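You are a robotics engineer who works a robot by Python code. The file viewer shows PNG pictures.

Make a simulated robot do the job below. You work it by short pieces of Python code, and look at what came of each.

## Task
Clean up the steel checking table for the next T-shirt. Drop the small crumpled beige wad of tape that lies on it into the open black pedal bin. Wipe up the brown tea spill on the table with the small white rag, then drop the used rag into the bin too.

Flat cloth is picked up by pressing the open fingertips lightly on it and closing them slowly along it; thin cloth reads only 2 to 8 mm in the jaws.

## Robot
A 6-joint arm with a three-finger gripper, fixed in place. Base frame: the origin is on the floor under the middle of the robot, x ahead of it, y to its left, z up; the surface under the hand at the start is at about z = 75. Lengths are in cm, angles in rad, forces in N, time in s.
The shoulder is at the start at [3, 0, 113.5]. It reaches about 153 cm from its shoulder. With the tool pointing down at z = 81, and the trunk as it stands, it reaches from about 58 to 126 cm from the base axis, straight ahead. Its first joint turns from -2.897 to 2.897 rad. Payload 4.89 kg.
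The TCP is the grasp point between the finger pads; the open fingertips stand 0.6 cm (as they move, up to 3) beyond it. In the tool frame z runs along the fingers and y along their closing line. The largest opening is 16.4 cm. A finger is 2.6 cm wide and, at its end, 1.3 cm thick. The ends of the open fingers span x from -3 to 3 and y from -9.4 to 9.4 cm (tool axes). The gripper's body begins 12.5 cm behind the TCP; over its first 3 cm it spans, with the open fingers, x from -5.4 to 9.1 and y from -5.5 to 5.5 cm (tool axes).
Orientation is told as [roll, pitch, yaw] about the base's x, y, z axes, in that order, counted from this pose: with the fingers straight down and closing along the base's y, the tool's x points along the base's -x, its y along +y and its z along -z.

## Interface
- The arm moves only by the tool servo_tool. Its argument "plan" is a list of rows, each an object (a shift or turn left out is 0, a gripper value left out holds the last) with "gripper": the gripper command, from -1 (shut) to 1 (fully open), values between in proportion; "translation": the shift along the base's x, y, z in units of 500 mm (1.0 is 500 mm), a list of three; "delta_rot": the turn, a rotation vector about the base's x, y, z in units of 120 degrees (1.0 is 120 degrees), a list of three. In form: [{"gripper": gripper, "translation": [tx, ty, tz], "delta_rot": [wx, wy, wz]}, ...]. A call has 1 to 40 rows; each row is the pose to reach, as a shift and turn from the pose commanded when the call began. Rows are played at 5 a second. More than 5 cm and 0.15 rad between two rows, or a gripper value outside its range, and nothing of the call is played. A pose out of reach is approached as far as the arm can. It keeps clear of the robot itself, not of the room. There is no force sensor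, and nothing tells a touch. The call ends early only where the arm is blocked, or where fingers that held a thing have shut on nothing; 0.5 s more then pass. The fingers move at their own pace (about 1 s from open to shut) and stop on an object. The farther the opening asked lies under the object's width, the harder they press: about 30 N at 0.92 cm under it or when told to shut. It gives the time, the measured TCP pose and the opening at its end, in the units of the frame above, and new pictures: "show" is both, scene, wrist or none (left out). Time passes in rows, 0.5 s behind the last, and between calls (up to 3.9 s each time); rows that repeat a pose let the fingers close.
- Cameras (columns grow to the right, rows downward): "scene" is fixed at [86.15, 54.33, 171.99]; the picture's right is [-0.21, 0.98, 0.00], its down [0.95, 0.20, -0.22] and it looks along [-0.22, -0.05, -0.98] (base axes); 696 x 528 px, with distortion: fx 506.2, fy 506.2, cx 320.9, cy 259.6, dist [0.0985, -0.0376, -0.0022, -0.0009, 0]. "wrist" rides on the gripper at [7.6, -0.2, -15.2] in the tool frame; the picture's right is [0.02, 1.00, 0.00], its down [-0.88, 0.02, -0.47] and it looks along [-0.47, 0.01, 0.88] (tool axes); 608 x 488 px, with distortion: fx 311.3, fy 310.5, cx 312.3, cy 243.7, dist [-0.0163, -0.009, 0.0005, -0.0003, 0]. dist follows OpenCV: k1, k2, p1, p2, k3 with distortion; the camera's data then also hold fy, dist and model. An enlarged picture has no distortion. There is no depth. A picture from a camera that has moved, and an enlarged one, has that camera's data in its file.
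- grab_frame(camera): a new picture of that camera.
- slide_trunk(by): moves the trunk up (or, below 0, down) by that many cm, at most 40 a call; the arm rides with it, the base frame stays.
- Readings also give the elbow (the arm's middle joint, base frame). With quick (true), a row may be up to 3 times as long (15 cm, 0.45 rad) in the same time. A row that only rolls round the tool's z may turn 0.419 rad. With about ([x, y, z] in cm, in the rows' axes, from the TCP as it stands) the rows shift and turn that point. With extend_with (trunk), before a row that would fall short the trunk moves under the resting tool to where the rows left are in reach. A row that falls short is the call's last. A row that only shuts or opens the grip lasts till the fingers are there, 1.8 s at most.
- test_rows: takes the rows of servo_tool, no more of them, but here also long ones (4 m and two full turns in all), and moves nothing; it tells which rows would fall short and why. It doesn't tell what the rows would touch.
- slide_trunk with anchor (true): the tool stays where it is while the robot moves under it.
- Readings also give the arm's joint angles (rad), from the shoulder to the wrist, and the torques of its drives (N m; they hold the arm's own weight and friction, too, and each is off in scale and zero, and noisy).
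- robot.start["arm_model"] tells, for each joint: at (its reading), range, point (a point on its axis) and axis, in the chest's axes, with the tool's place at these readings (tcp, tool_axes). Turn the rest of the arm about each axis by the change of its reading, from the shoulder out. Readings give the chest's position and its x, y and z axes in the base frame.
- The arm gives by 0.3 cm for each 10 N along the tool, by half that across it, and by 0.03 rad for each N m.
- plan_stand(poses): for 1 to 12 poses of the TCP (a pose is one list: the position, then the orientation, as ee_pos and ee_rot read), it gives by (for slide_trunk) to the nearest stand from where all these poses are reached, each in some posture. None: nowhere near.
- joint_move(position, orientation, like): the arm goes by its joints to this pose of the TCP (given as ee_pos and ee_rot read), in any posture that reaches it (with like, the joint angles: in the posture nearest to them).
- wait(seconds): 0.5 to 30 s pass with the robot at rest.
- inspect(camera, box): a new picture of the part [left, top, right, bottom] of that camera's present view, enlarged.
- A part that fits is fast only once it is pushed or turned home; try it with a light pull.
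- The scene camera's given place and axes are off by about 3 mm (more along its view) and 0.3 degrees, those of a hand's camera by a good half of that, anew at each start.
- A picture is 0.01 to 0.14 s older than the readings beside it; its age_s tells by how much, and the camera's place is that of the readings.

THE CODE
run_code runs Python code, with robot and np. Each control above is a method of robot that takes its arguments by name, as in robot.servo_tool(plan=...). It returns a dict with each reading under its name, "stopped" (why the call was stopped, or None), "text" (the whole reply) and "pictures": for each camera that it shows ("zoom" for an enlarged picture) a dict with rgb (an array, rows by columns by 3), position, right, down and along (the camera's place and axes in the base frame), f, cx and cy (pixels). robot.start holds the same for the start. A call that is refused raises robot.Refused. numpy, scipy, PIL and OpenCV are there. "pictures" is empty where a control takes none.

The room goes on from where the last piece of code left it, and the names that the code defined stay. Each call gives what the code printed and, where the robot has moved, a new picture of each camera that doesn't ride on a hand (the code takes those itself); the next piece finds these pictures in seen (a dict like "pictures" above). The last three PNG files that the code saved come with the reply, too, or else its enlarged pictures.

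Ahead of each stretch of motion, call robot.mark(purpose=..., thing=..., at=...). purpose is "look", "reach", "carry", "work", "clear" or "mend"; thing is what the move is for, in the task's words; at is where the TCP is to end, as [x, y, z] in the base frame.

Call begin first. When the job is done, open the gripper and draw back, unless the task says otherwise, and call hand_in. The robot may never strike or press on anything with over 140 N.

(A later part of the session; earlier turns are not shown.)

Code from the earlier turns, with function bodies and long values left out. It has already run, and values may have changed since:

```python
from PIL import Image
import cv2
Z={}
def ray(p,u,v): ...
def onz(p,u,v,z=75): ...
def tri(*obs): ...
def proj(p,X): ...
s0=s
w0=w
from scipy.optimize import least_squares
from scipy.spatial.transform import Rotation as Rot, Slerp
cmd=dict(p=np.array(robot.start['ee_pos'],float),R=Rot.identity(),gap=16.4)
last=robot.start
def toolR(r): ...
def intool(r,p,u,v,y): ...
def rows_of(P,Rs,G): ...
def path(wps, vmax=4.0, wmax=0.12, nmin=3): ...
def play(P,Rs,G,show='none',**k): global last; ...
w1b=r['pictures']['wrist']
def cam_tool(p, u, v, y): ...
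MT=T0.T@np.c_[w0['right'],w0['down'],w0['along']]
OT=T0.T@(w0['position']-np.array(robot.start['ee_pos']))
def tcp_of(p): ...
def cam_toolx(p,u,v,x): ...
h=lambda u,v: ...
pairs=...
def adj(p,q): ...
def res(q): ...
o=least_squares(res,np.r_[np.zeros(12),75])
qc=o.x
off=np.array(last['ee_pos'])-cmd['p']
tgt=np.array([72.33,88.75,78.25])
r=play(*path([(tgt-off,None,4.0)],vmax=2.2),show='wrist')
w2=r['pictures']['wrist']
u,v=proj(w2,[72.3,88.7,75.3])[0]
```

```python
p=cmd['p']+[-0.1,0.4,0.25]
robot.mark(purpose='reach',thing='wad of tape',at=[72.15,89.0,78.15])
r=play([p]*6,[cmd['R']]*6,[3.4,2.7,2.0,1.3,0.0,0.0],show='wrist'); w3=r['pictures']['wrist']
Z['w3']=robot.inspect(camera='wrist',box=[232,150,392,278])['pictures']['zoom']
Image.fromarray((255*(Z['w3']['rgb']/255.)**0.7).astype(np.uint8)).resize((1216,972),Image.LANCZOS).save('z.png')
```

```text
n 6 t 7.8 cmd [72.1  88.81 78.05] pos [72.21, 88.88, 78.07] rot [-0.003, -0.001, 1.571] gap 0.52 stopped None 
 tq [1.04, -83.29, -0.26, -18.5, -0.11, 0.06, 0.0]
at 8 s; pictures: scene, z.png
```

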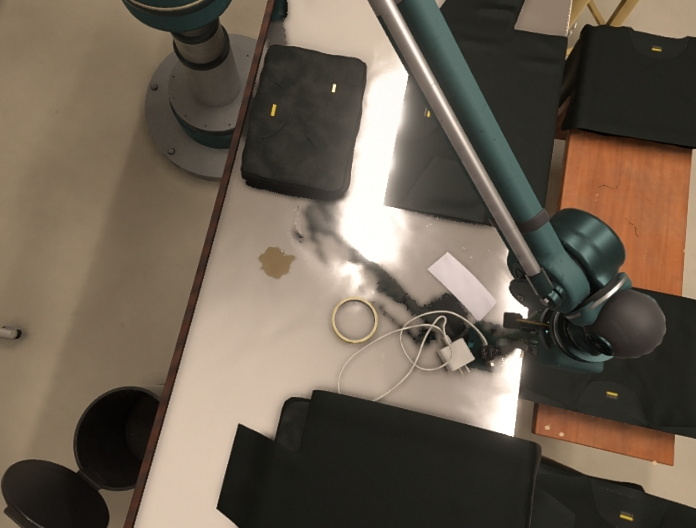

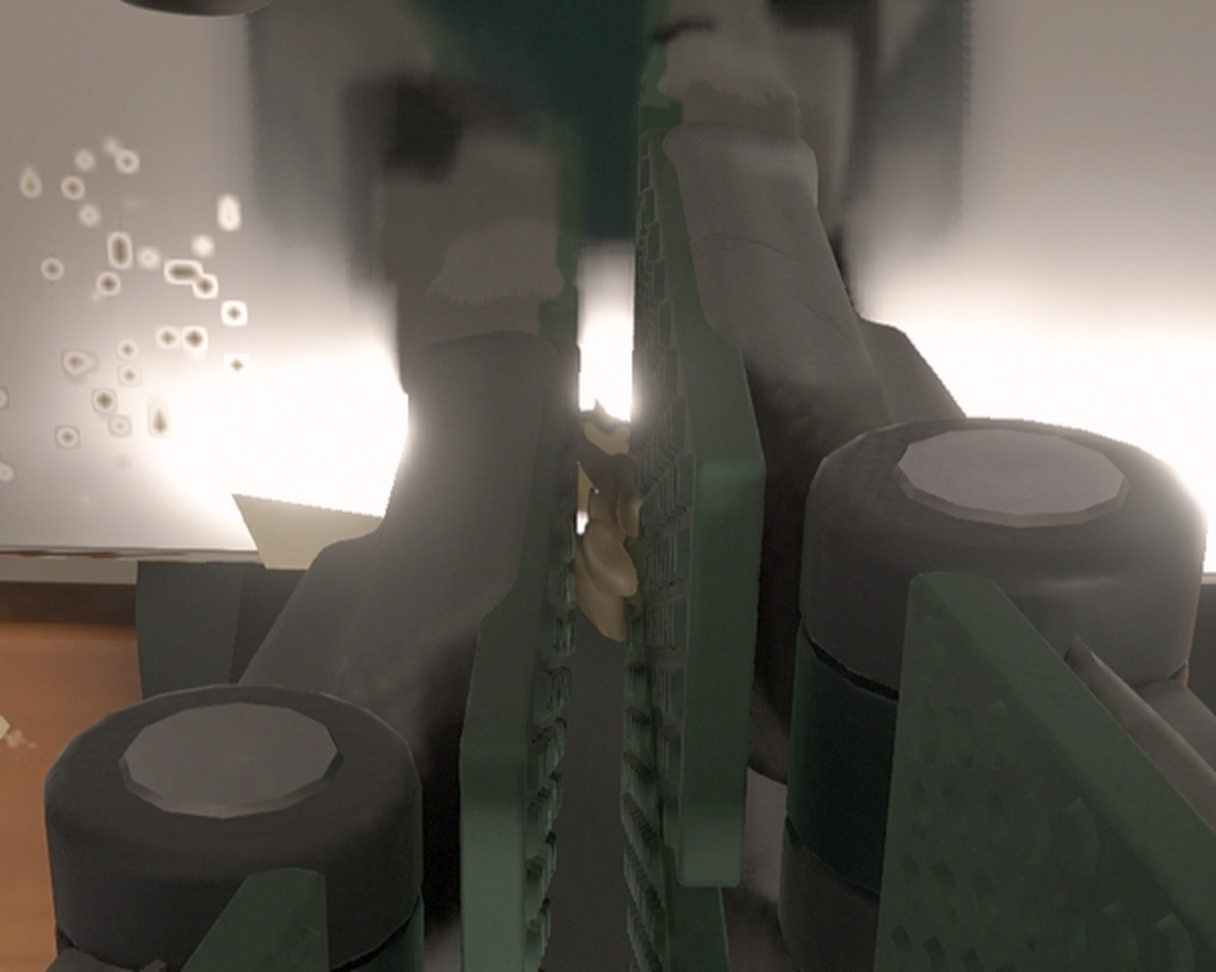

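```python
for x,z in [(110,78),(110,74),(110,70),(110,66),(110,62),(110,56),(108,66)]:
    t=robot.test_rows(plan=rows_of([np.array([72,88,90.]),np.array([x,9,88.]),np.array([x,9,z*1.])],[cmd['R']]+[Rot.from_euler('z',0.8)]*2,[0,0,0]))
    print(x,z,t['text'])
print(robot.plan_stand(poses=[[110,9,52,0,0,0.8],[64,77.5,78,0,0,-0.62],[67,41,78,0,0,-0.62],[67,41,95,0,0,-0.62]])['text'])
print('rack',onz(w0,111,175,3),onz(w0,163,356,3))
```

```text
110 78 every row is in reach
110 74 every row is in reach
110 70 every row is in reach
110 66 every row is in reach
110 62 every row is in reach
110 56 every row is in reach
108 66 every row is in reach
by: -10.0
rack [ 92.85 -46.79   3.  ] [186.84 -47.02   3.  ]
at 8 s; pictures: scene
```

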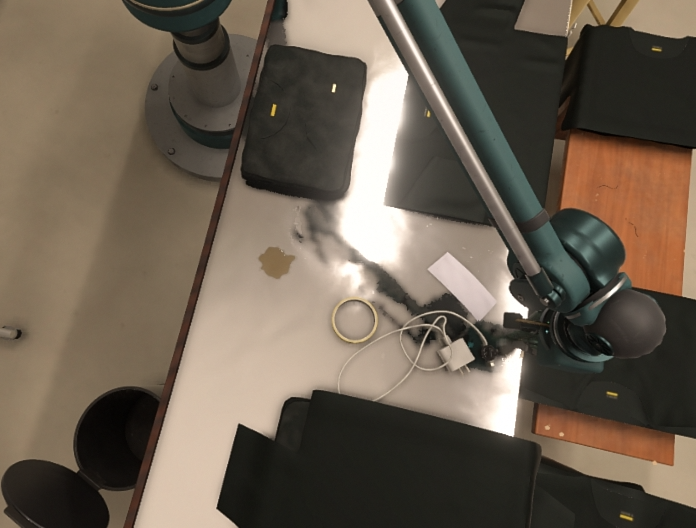

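```python
for x,z in [(110,53),(110,50),(110,46),(110,42)]:
    t=robot.test_rows(plan=rows_of([np.array([72,88,90.]),np.array([x,9,88.]),np.array([x,9,z*1.])],[cmd['R']]+[Rot.from_euler('z',0.3)]*2,[0,0,0]))
    print(x,z,t['text'])
print('stack',tri((s0,238,424),(w0,395,327)),tri((s0,217,509),(w0,383,381)))
print('stack far',tri((s0,540,443),(w1b,112,198)))
print('lid top',[onz(Z['wbin'],*q,60) for q in [(193,447),(252,465),(220,440)]],[onz(Z['wbin'],*q,47) for q in [(153,355),(353,372)]])
```

```text
110 53 every row is in reach
110 50 would fall short: row 3 (row 3: joint 2 at its end (1 is at the shoulder); short by 1.3 cm and 0.0 rad; the last pose is in reach with the trunk moved by -5.0 cm; with extend_with the robot looks for a place from which the rows are in reach)
110 46 would fall short: row 3 (row 3: joint 2 at its end (1 is at the shoulder); short by 5.5 cm and 0.0 rad; the last pose is in reach with the trunk moved by -10.0 cm; with extend_with the robot looks for a place from which the rows are in reach)
110 42 would fall short: row 3 (row 3: joint 2 at its end (1 is at the shoulder); short by 9.2 cm and 0.0 rad; the last pose is in reach with the trunk moved by -10.0 cm; with extend_with the robot looks for a place from which the rows are in reach)
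stack (array([97.68, 41.46, 74.67]), [0.08, 0.08]) (array([111.93,  41.33,  74.41]), [0.05, 0.05])
stack far (array([89.18, 92.04, 77.78]), [1.48, 1.48])
lid top [array([124.65,  -1.47,  60.  ]), array([127.41,   4.68,  60.  ]), array([123.49,   1.65,  60.  ])] [array([123.49, -10.54,  47.  ]), array([125.83,  14.35,  47.  ])]
at 8 s; pictures: scene
```

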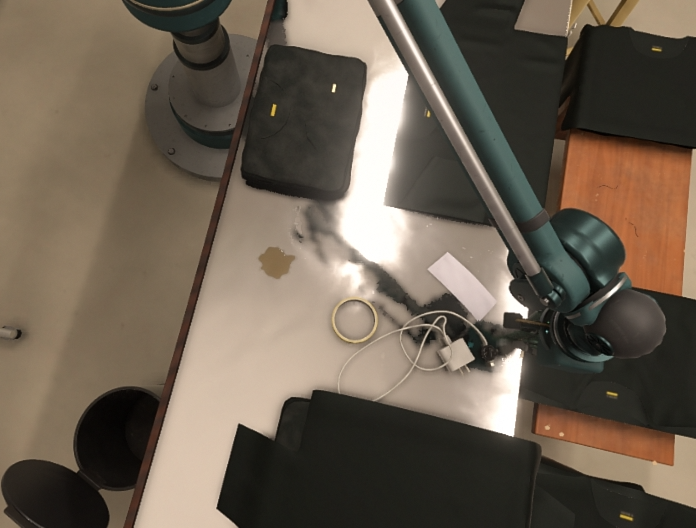

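```python
pl=path([((72.3,88.3,84),None,None),((79,73,92),(0,0,1.25),None),((100,26,91),(0,0,0.3),None),((109,9.5,78),(0,0,0.03),None),((110.5,8.5,54),(0,0,0),None)],vmax=4.4)
print(pl[0]);t=robot.test_rows(plan=rows_of(*pl))['text'];print(t)
assert t.startswith('every')
robot.mark(purpose='carry',thing='wad of tape',at=[110.5,8.5,54])
r=play(*pl,show='wrist'); w4=r['pictures']['wrist']
def save(p,n='w.png',g=0.7,pts=None):
    a=(255*(p['rgb']/255.)**g).astype(np.uint8);a=cv2.resize(a,None,fx=2,fy=2,interpolation=cv2.INTER_CUBIC)
    if pts is not None:
        for u,v in proj(p,np.array(pts,float)): cv2.circle(a,(int(2*u+1),int(2*v+1)),3,(255,0,0),-1)
    Image.fromarray(a).save(n)
rim=[[111.34+12.47*np.cos(a),8.35+12.47*np.sin(a),33.47] for a in np.linspace(0,6.28,24)]
save(w4,pts=rim+[[r['ee_pos'][0],r['ee_pos'][1],33.5]])
```

```text
[[ 72.11  88.78  79.48]
 [ 72.2   88.56  82.34]
 [ 72.83  87.04  86.21]
 [ 74.23  83.84  88.69]
 [ 75.82  80.23  90.42]
 [ 77.48  76.44  91.58]
 [ 79.21  72.53  92.  ]
 [ 80.94  68.58  91.99]
 [ 82.65  64.63  91.97]
 [ 84.35  60.68  91.94]
 [ 86.06  56.72  91.9 ]
 [ 87.76  52.77  91.84]
 [ 89.48  48.82  91.77]
 [ 91.21  44.88  91.69]
 [ 92.96  40.95  91.58]
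 [ 94.74  37.03  91.47]
 [ 96.55  33.12  91.33]
 [ 98.4   29.24  91.16]
 [100.31  25.39  90.95]
 [102.2   21.67  89.91]
 [104.01  18.2   88.14]
 [105.73  14.98  85.86]
 [107.31  12.11  83.08]
 [108.64   9.92  79.64]
 [109.34   9.25  75.47]
 [109.79   8.95  71.19]
 [110.11   8.74  66.91]
 [110.33   8.6   62.61]
 [110.46   8.52  58.31]
 [110.5    8.5   55.44]
 [110.5    8.5   54.  ]]
every row is in reach
n 31 t 14.4 cmd [110.5   8.5  54. ] pos [110.56, 8.78, 53.94] rot [0.002, -0.002, -0.003] gap 0.52 stopped None 
 tq [1.02, -85.0, 1.09, -15.7, -0.21, -0.14, -0.16]
at 14 s; pictures: scene, w.png
```

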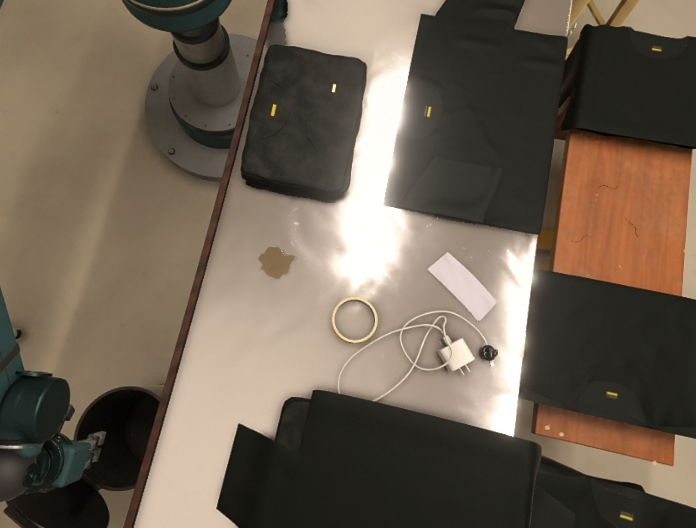

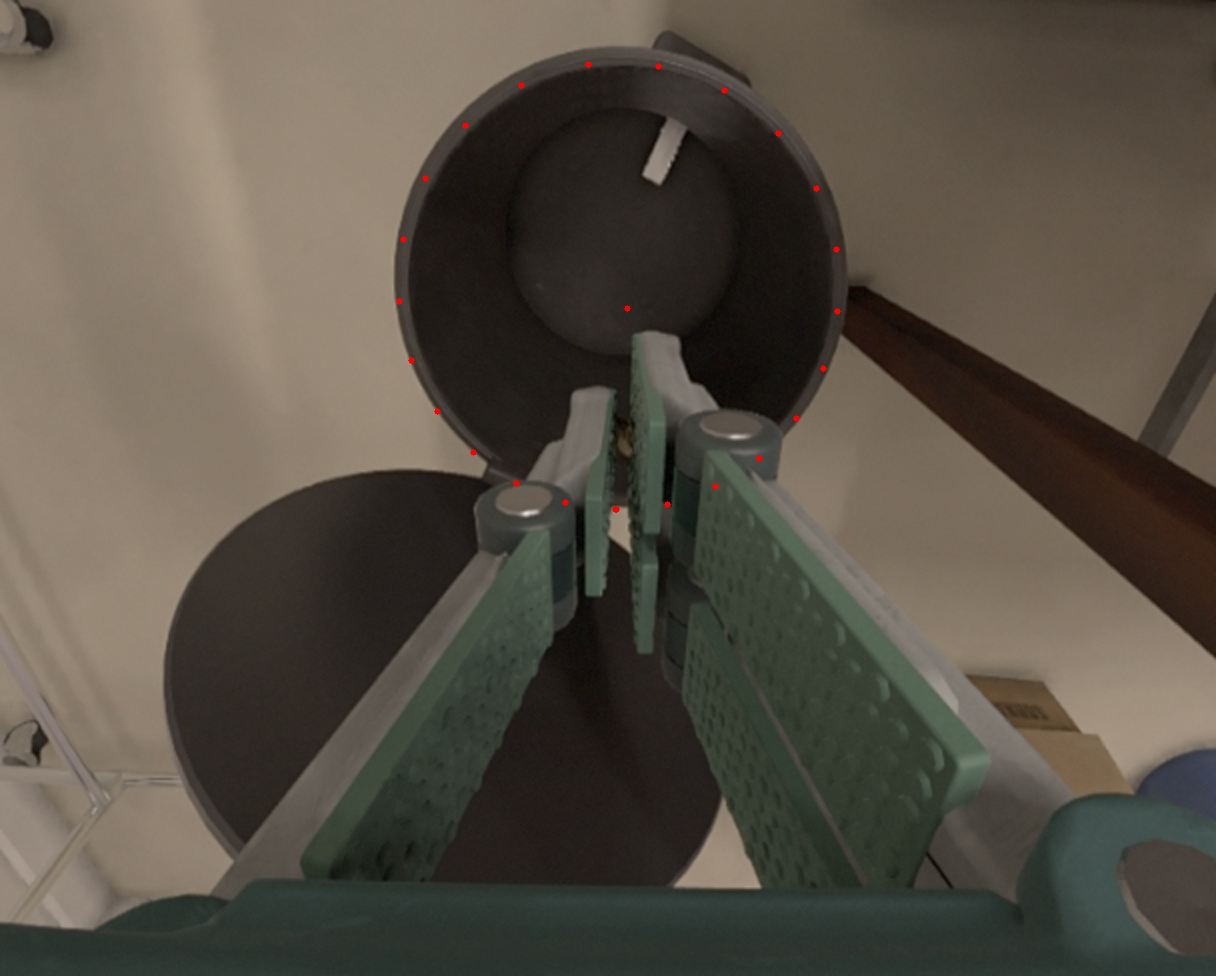

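```python
robot.mark(purpose='clear',thing='wad of tape',at=[110.5,8.5,54])
r=play([cmd['p']]*4,[cmd['R']]*4,[1.8,3.6,5.5,7.0],show='wrist'); w5=r['pictures']['wrist']
save(w5)
Z['b']=robot.inspect(camera='wrist',box=[222,42,402,186])['pictures']['zoom'];save(Z['b'],'z.png')
```

```text
n 4 t 16.5 cmd [110.5   8.5  54. ] pos [110.56, 8.78, 53.98] rot [0.002, -0.002, -0.003] gap 6.98 stopped None 
 tq [0.76, -83.44, 0.67, -15.64, -0.13, -0.17, -0.26]
at 17 s; pictures: scene, w.png, z.png
```

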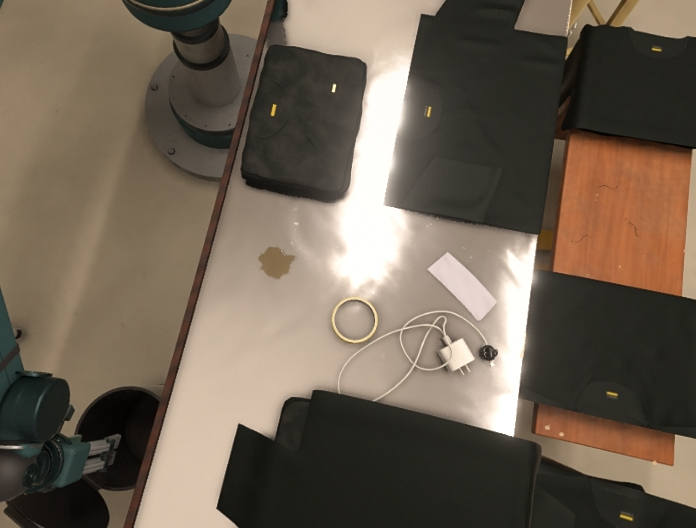

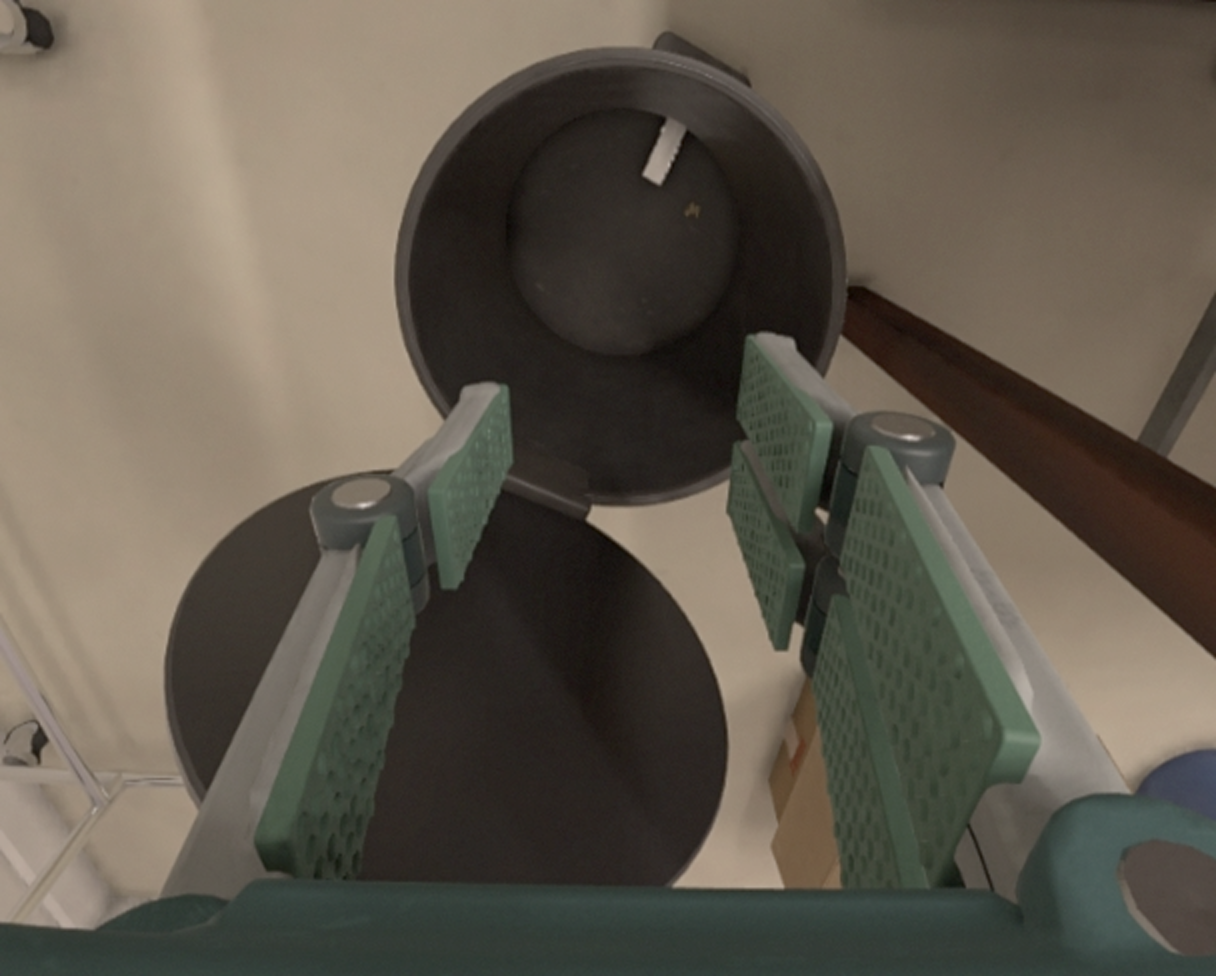

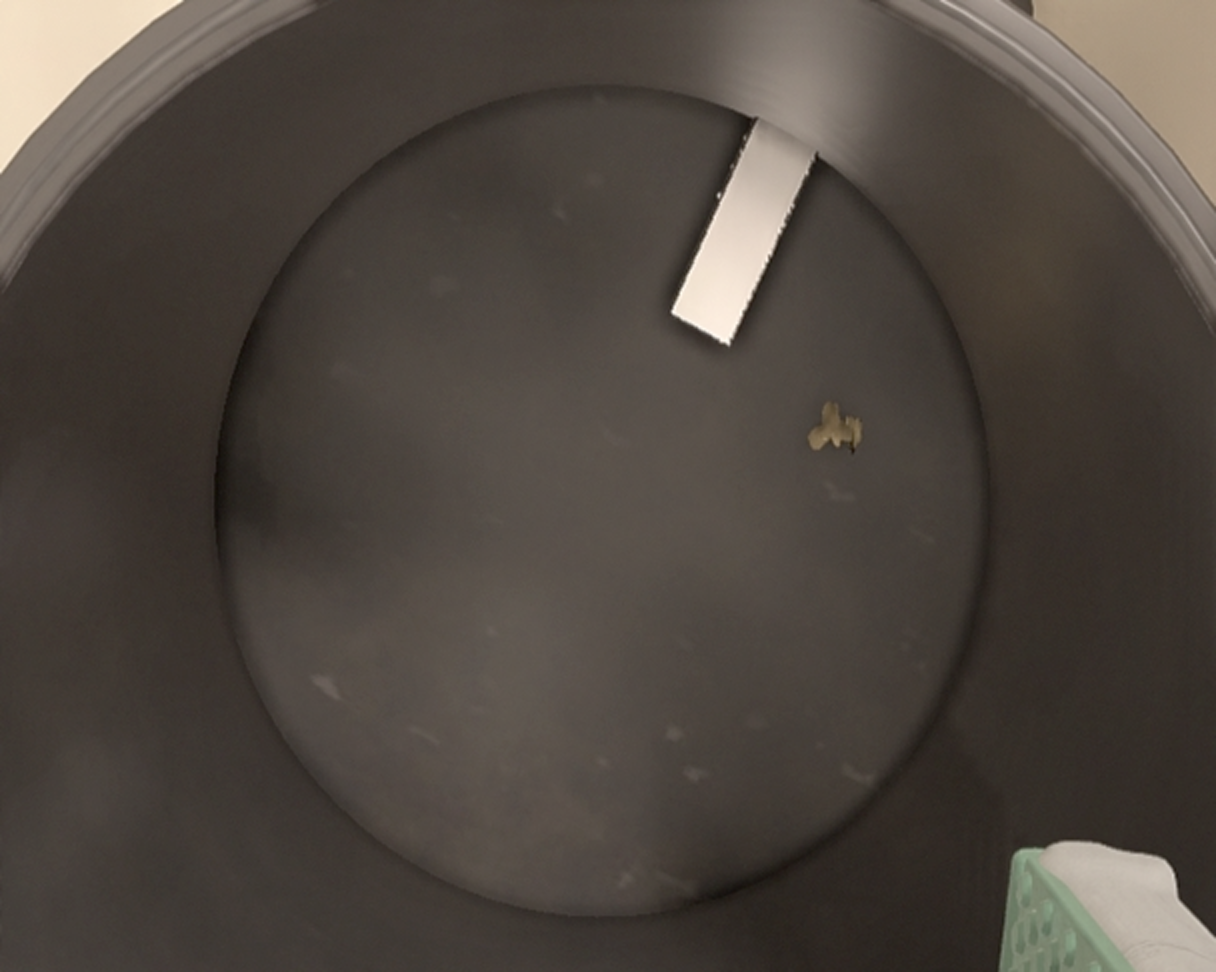

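```python
S=lambda p:adj(p,qc[:6]);W=lambda p:adj(p,qc[6:12])
C=np.array([onz(S(Z['rag']),*q,75.2) for q in [(223,82),(128,162),(368,408),(453,315)]]);print(C)
c=C.mean(0);ax=(C[2]+C[3]-C[0]-C[1]);yaw=np.arctan2(ax[1],ax[0])-np.pi/2;print(c,yaw,np.linalg.norm(ax)/2)
print('cable',[onz(S(Z['rag']),*q,75.2) for q in [(195,363),(260,376),(320,410),(370,460)]])
print('tip at 7',cam_toolx(w5,254.5,193,1.46),cam_toolx(w5,373,168,3.11),' at .5',cam_toolx(w4,307,195,1.46),cam_toolx(w4,316.5,167,3.11))
pl=path([((109.5,9,76),(0,0,-0.03),None),((101,23,89),(0,0,-0.17),None),((72,66,90),(0,0,yaw+0.05),6.0),((c[0],c[1],84),(0,0,yaw),6.0)],vmax=4.4)
print(pl[0][:12]);t=robot.test_rows(plan=rows_of(*pl))['text'];print(t)
assert t.startswith('every')
robot.mark(purpose='reach',thing='white rag',at=[float(c[0]),float(c[1]),84])
r=play(*pl,show='wrist'); w6=r['pictures']['wrist']
save(W(w6),g=1,pts=list(C)+[c])
```

```text
[[58.33 73.52 75.2 ]
 [62.43 70.24 75.2 ]
 [70.36 81.18 75.2 ]
 [65.97 84.01 75.2 ]]
[64.27 77.24 75.2 ] -0.6284167836858159 13.243103849400677
cable [array([69.99, 74.17, 75.2 ]), array([69.98, 76.79, 75.2 ]), array([70.83, 79.33, 75.2 ]), array([72.39, 81.55, 75.2 ])]
tip at 7 [ 1.46 -3.44  2.73] [3.11 3.54 2.79]  at .5 [ 1.46 -0.27  2.55] [3.11 0.25 2.74]
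[[110.5    8.5   55.42]
 [110.47   8.51  58.27]
 [110.37   8.56  62.54]
 [110.2    8.64  66.8 ]
 [109.94   8.77  71.06]
 [109.57   8.96  75.31]
 [108.73  10.05  79.3 ]
 [107.31  12.39  82.56]
 [105.64  15.24  85.26]
 [103.78  18.41  87.43]
 [101.71  21.86  88.83]
 [ 99.44  25.45  89.14]]
every row is in reach
n 28 t 22.6 cmd [64.27 77.24 84.  ] pos [64.23, 77.02, 83.95] rot [-0.001, -0.002, -0.628] gap 6.08 stopped None 
 tq [0.54, -73.79, 0.77, -15.75, -0.16, -0.2, -0.27]
at 23 s; pictures: scene, w.png
```

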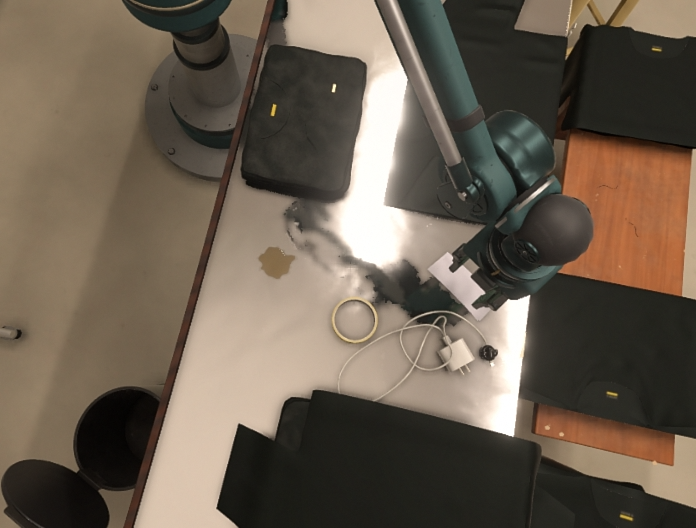

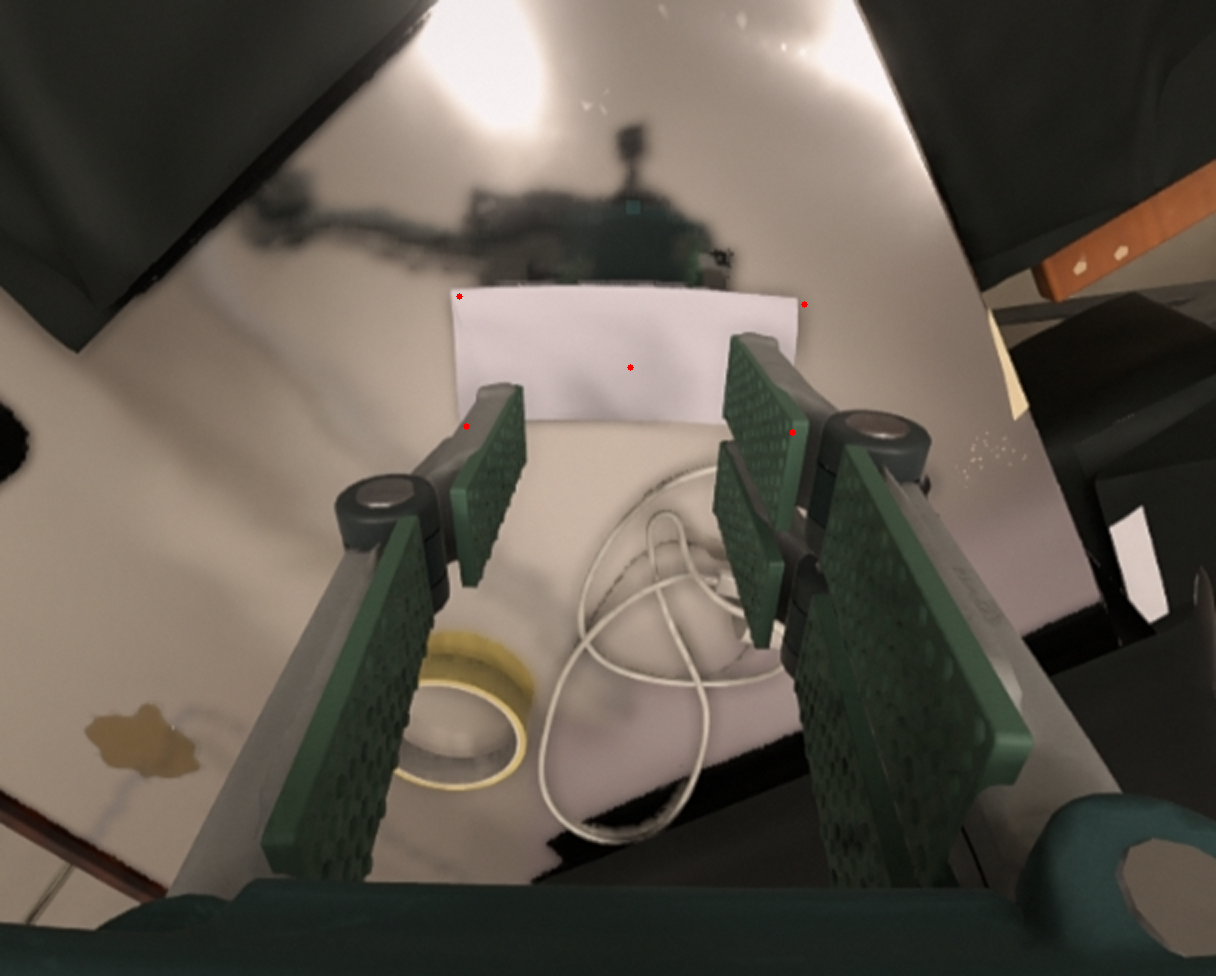

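```python
cw=onz(W(w6),311.5,179,75.2);print(cw)
g=(cw+c)/2
robot.mark(purpose='reach',thing='white rag',at=[float(g[0]),float(g[1]),77.9])
r=play(*path([((g[0],g[1],77.85),None,None)],vmax=1.8),show='wrist'); w7=r['pictures']['wrist']
Z['w7']=robot.inspect(camera='wrist',box=[172,110,452,334])['pictures']['zoom'];save(Z['w7'],'z.png',g=0.9)
```

```text
[63.82 77.23 75.2 ]
n 6 t 24.3 cmd [64.05 77.23 77.85] pos [64.0, 77.28, 78.13] rot [0.001, 0.0, -0.628] gap 6.08 stopped None 
 tq [0.71, -72.88, -0.41, -13.81, 0.04, -0.13, -0.19]
at 24 s; pictures: scene, z.png
```

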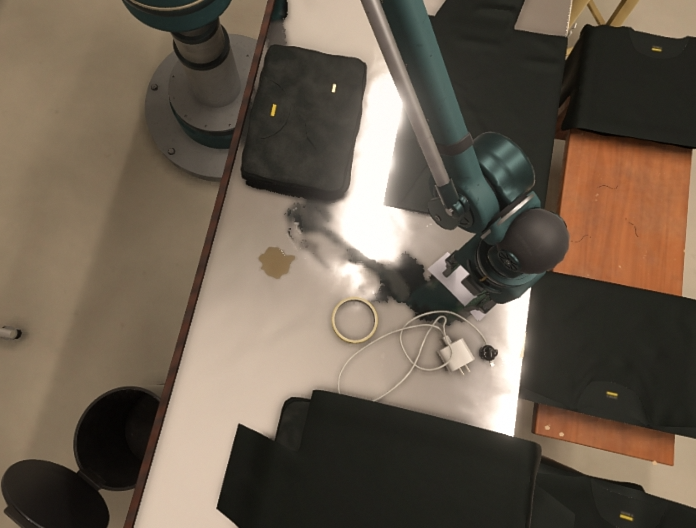

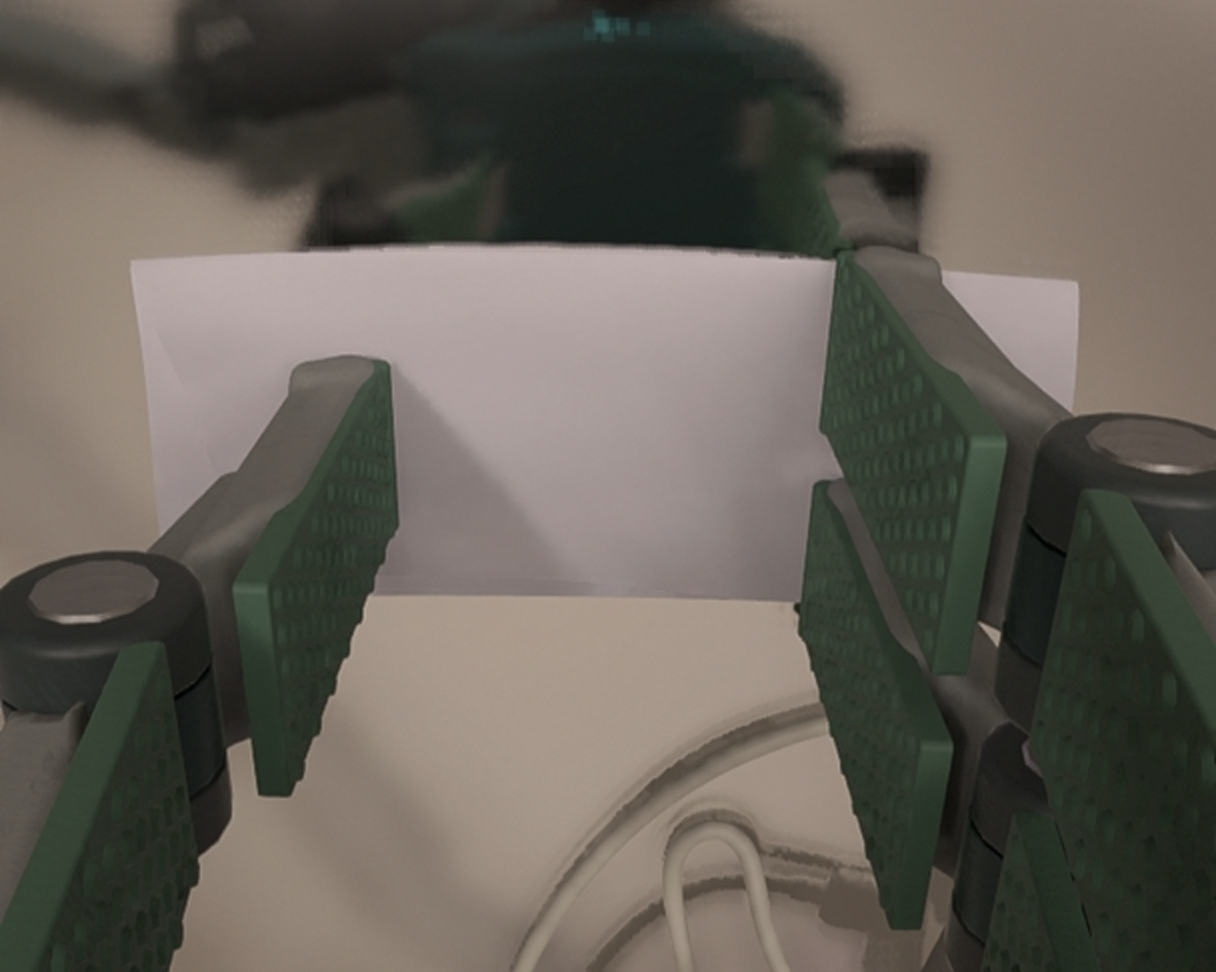

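```python
robot.mark(purpose='reach',thing='white rag',at=[float(g[0]),float(g[1]),77.9])
G=list(np.linspace(5.55,1.3,11))+[0,0]
zs=np.linspace(77.75,77.6,len(G))
r=play([np.array([g[0],g[1],z]) for z in zs],[cmd['R']]*len(G),G,show='wrist'); w8=r['pictures']['wrist']
Z['w8']=robot.inspect(camera='wrist',box=[172,110,452,334])['pictures']['zoom'];save(Z['w8'],'z.png',g=0.9)
Z['s8']=robot.inspect(camera='scene',box=[410,240,530,330])['pictures']['zoom'];Image.fromarray(Z['s8']['rgb']).save('z2.png')
```

```text
n 13 t 47.7 cmd [64.05 77.23 77.6 ] pos [63.93, 77.22, 77.9] rot [0.002, -0.003, -0.627] gap 0.35 stopped None 
 tq [-0.69, -68.58, 0.02, -13.95, 0.23, -0.33, -0.09]
at 48 s; pictures: scene, z.png, z2.png
```

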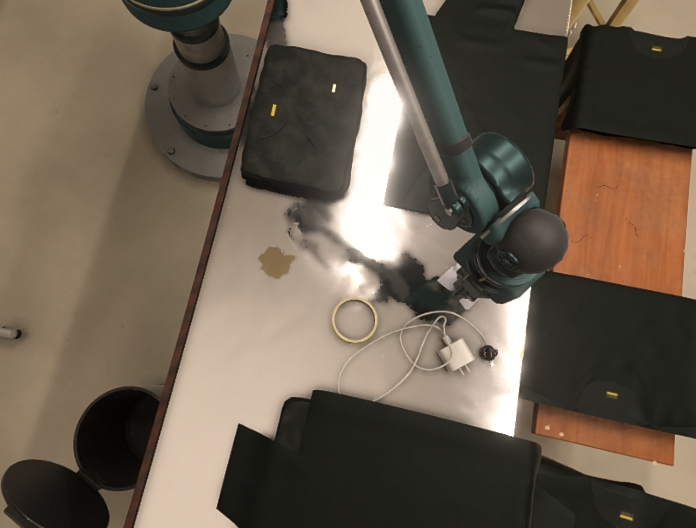

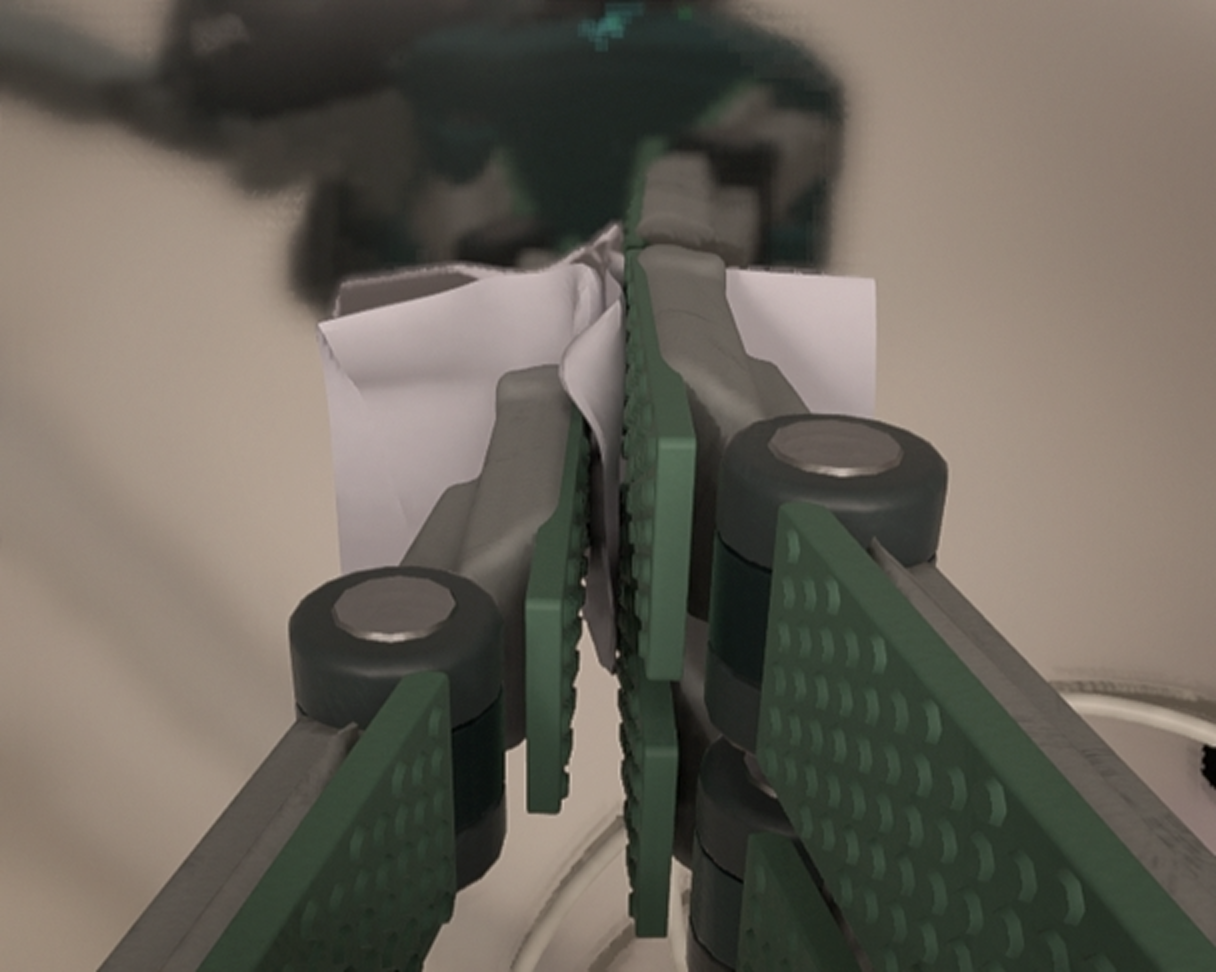

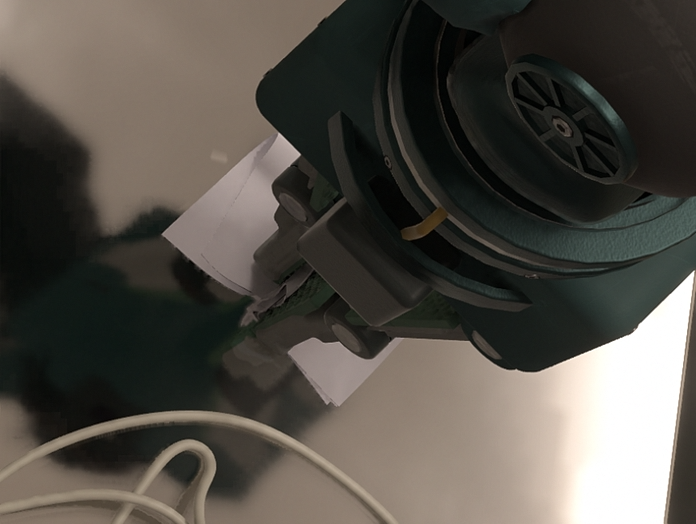

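```python
SP=np.array([onz(S(Z['spill']),*q,75) for q in [(460,240),(430,224),(385,222),(335,168),(272,163),(235,208),(187,250),(213,295),(205,322),(255,375),(328,403),(405,358),(425,290)]]);print(SP.min(0),SP.max(0))
robot.mark(purpose='carry',thing='white rag',at=[65.8,52.5,82])
r=play(*path([((64.05,76.3,82),(0,0,-0.61),None),((64.6,67,84.5),(0,0,-0.35),None),((65.8,52.5,82),(0,0,0),None)],vmax=3.0,wmax=0.09),show='wrist'); w9=r['pictures']['wrist']
save(W(w9),g=1,pts=SP)
Z['s9']=robot.inspect(camera='scene',box=[240,195,400,315])['pictures']['zoom'];Image.fromarray(Z['s9']['rgb']).save('z2.png')
```

```text
[64.07 37.6  75.  ] [70.25 44.56 75.  ]
n 12 t 50.4 cmd [65.8 52.5 82. ] pos [65.62, 52.44, 81.87] rot [-0.003, 0.002, 0.0] gap 0.22 stopped None 
 tq [0.23, -60.9, 0.56, -12.11, -0.23, -0.11, -0.13]
at 51 s; pictures: scene, w.png, z2.png
```

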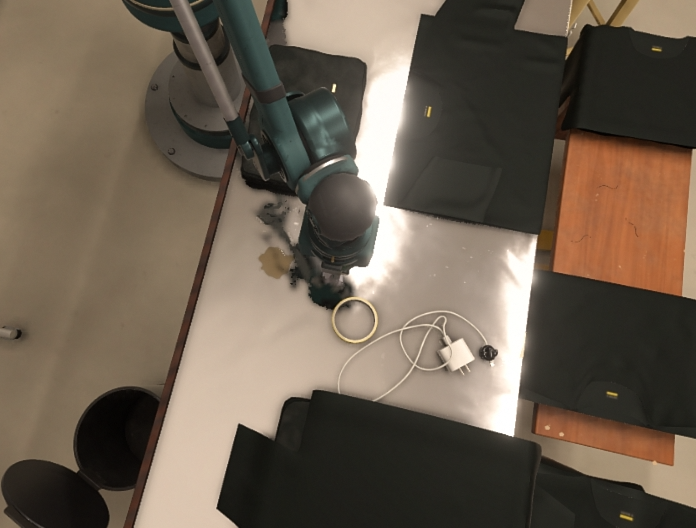

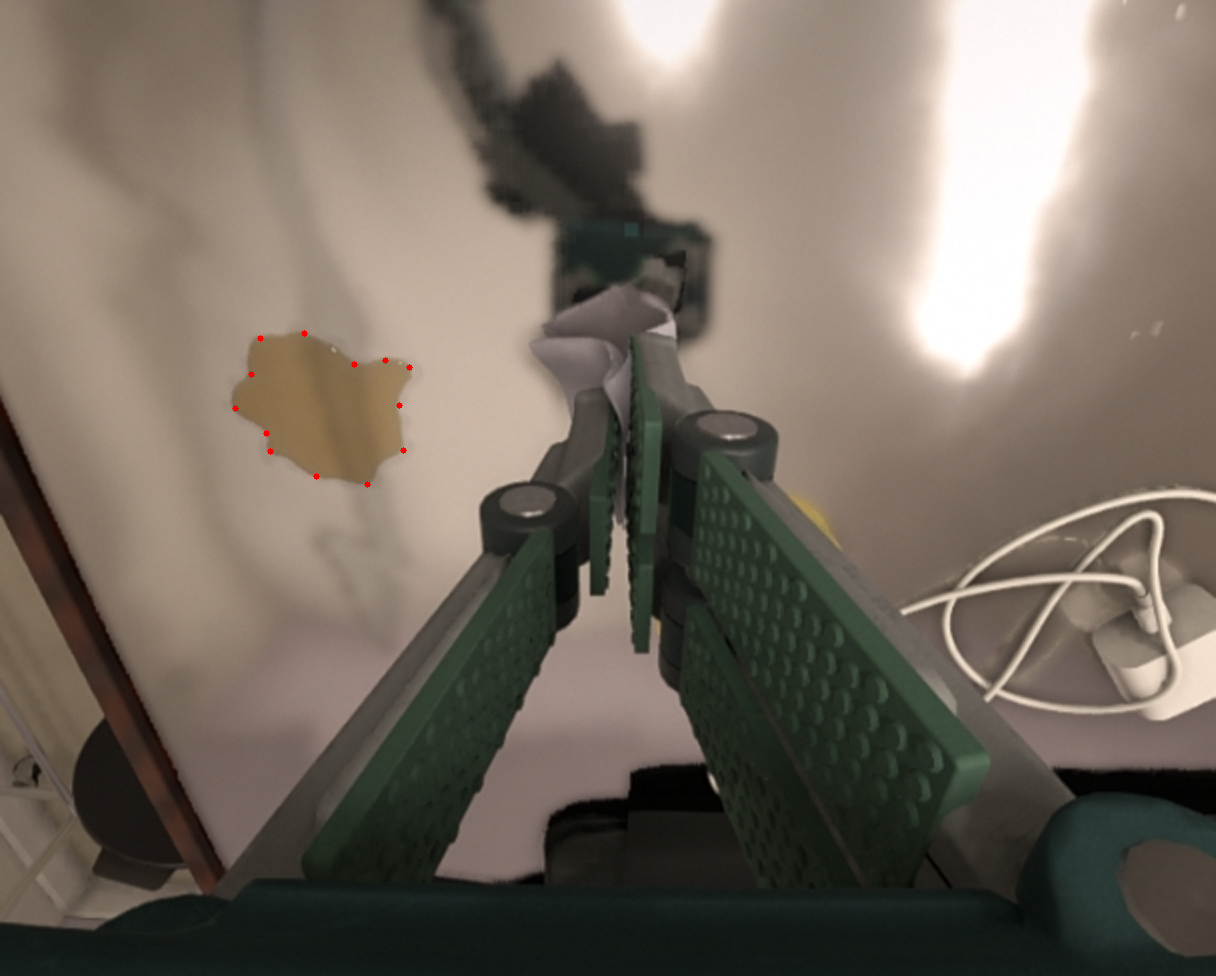

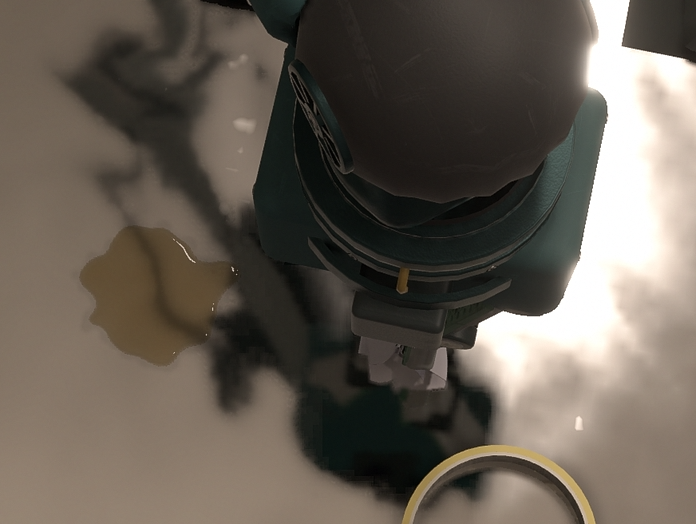

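```python
robot.mark(purpose='work',thing='tea spill',at=[65.9,35.5,77.9])
pl=path([((65.9,50.3,78.7),None,None),((65.9,48,77.75),None,None),((65.9,35.5,77.75),None,None)],vmax=0.9)
r=play(*pl,show='wrist'); w10=r['pictures']['wrist']
save(W(w10),g=1,pts=SP)
Z['s10']=robot.inspect(camera='scene',box=[210,210,340,308])['pictures']['zoom'];Image.fromarray(Z['s10']['rgb']).save('z2.png')
```

```text
n 24 t 55.7 cmd [65.9  35.5  77.75] pos [65.83, 35.64, 77.93] rot [-0.001, 0.001, 0.0] gap 0.22 stopped None 
 tq [2.17, -54.27, -0.45, -7.86, -0.79, 0.4, -0.16]
at 56 s; pictures: scene, w.png, z2.png
```

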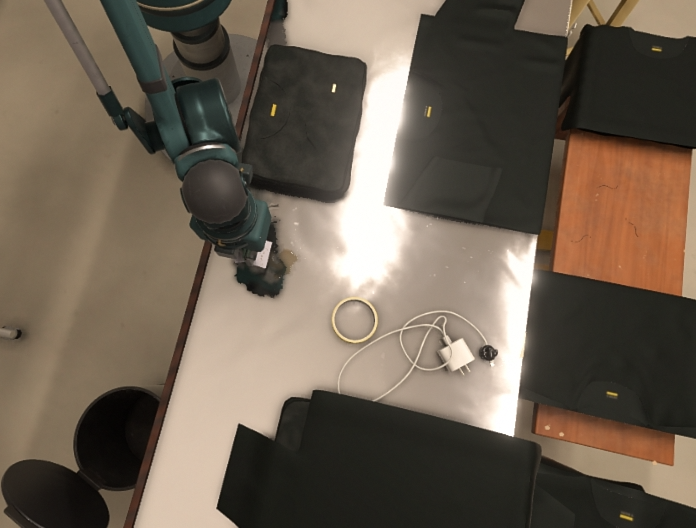

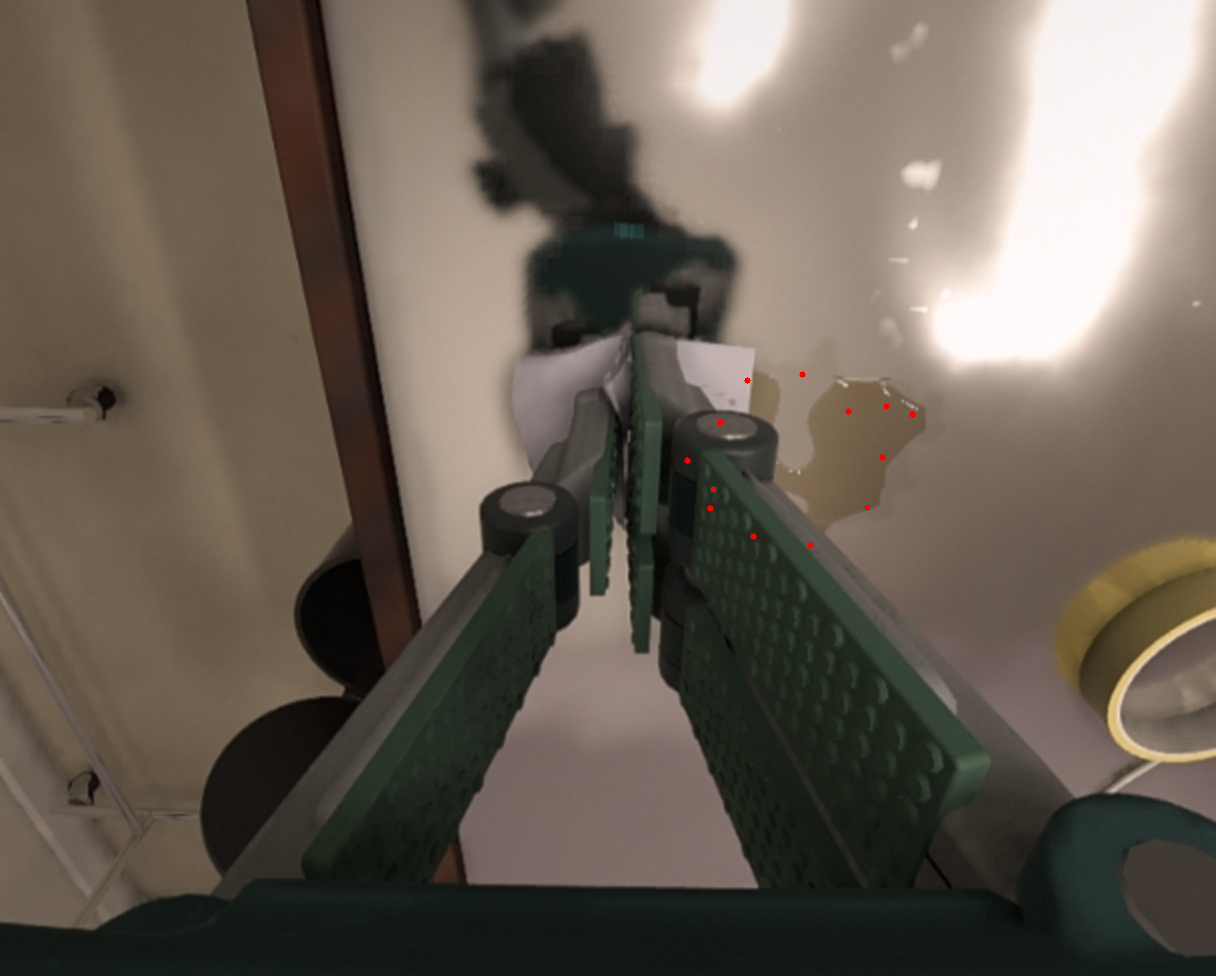

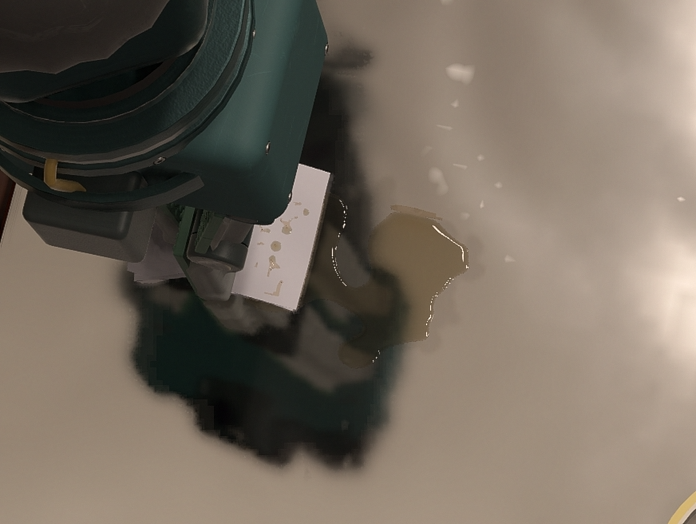

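```python
z=77.7
robot.mark(purpose='work',thing='tea spill',at=[66,34.5,77.9])
pl=path([((68.4,36.5,z),None,None),((68.6,44.5,z),None,None),((67.2,46.5,z),None,None),((65.7,44.5,z),None,None),((66,34.5,z),None,None)],vmax=0.72)
r=play(*pl,show='wrist'); w11=r['pictures']['wrist']
save(W(w11),g=1,pts=SP)
Z['s11']=robot.inspect(camera='scene',box=[210,210,340,308])['pictures']['zoom'];save(Z['s11'],'z2.png',g=0.7)
```

```text
n 39 t 63.8 cmd [66.  34.5 77.7] pos [66.0, 34.58, 78.02] rot [-0.001, 0.002, -0.002] gap 0.22 stopped None 
 tq [2.95, -53.04, 1.02, -8.15, -0.99, 0.09, -0.2]
at 64 s; pictures: scene, w.png, z2.png
```

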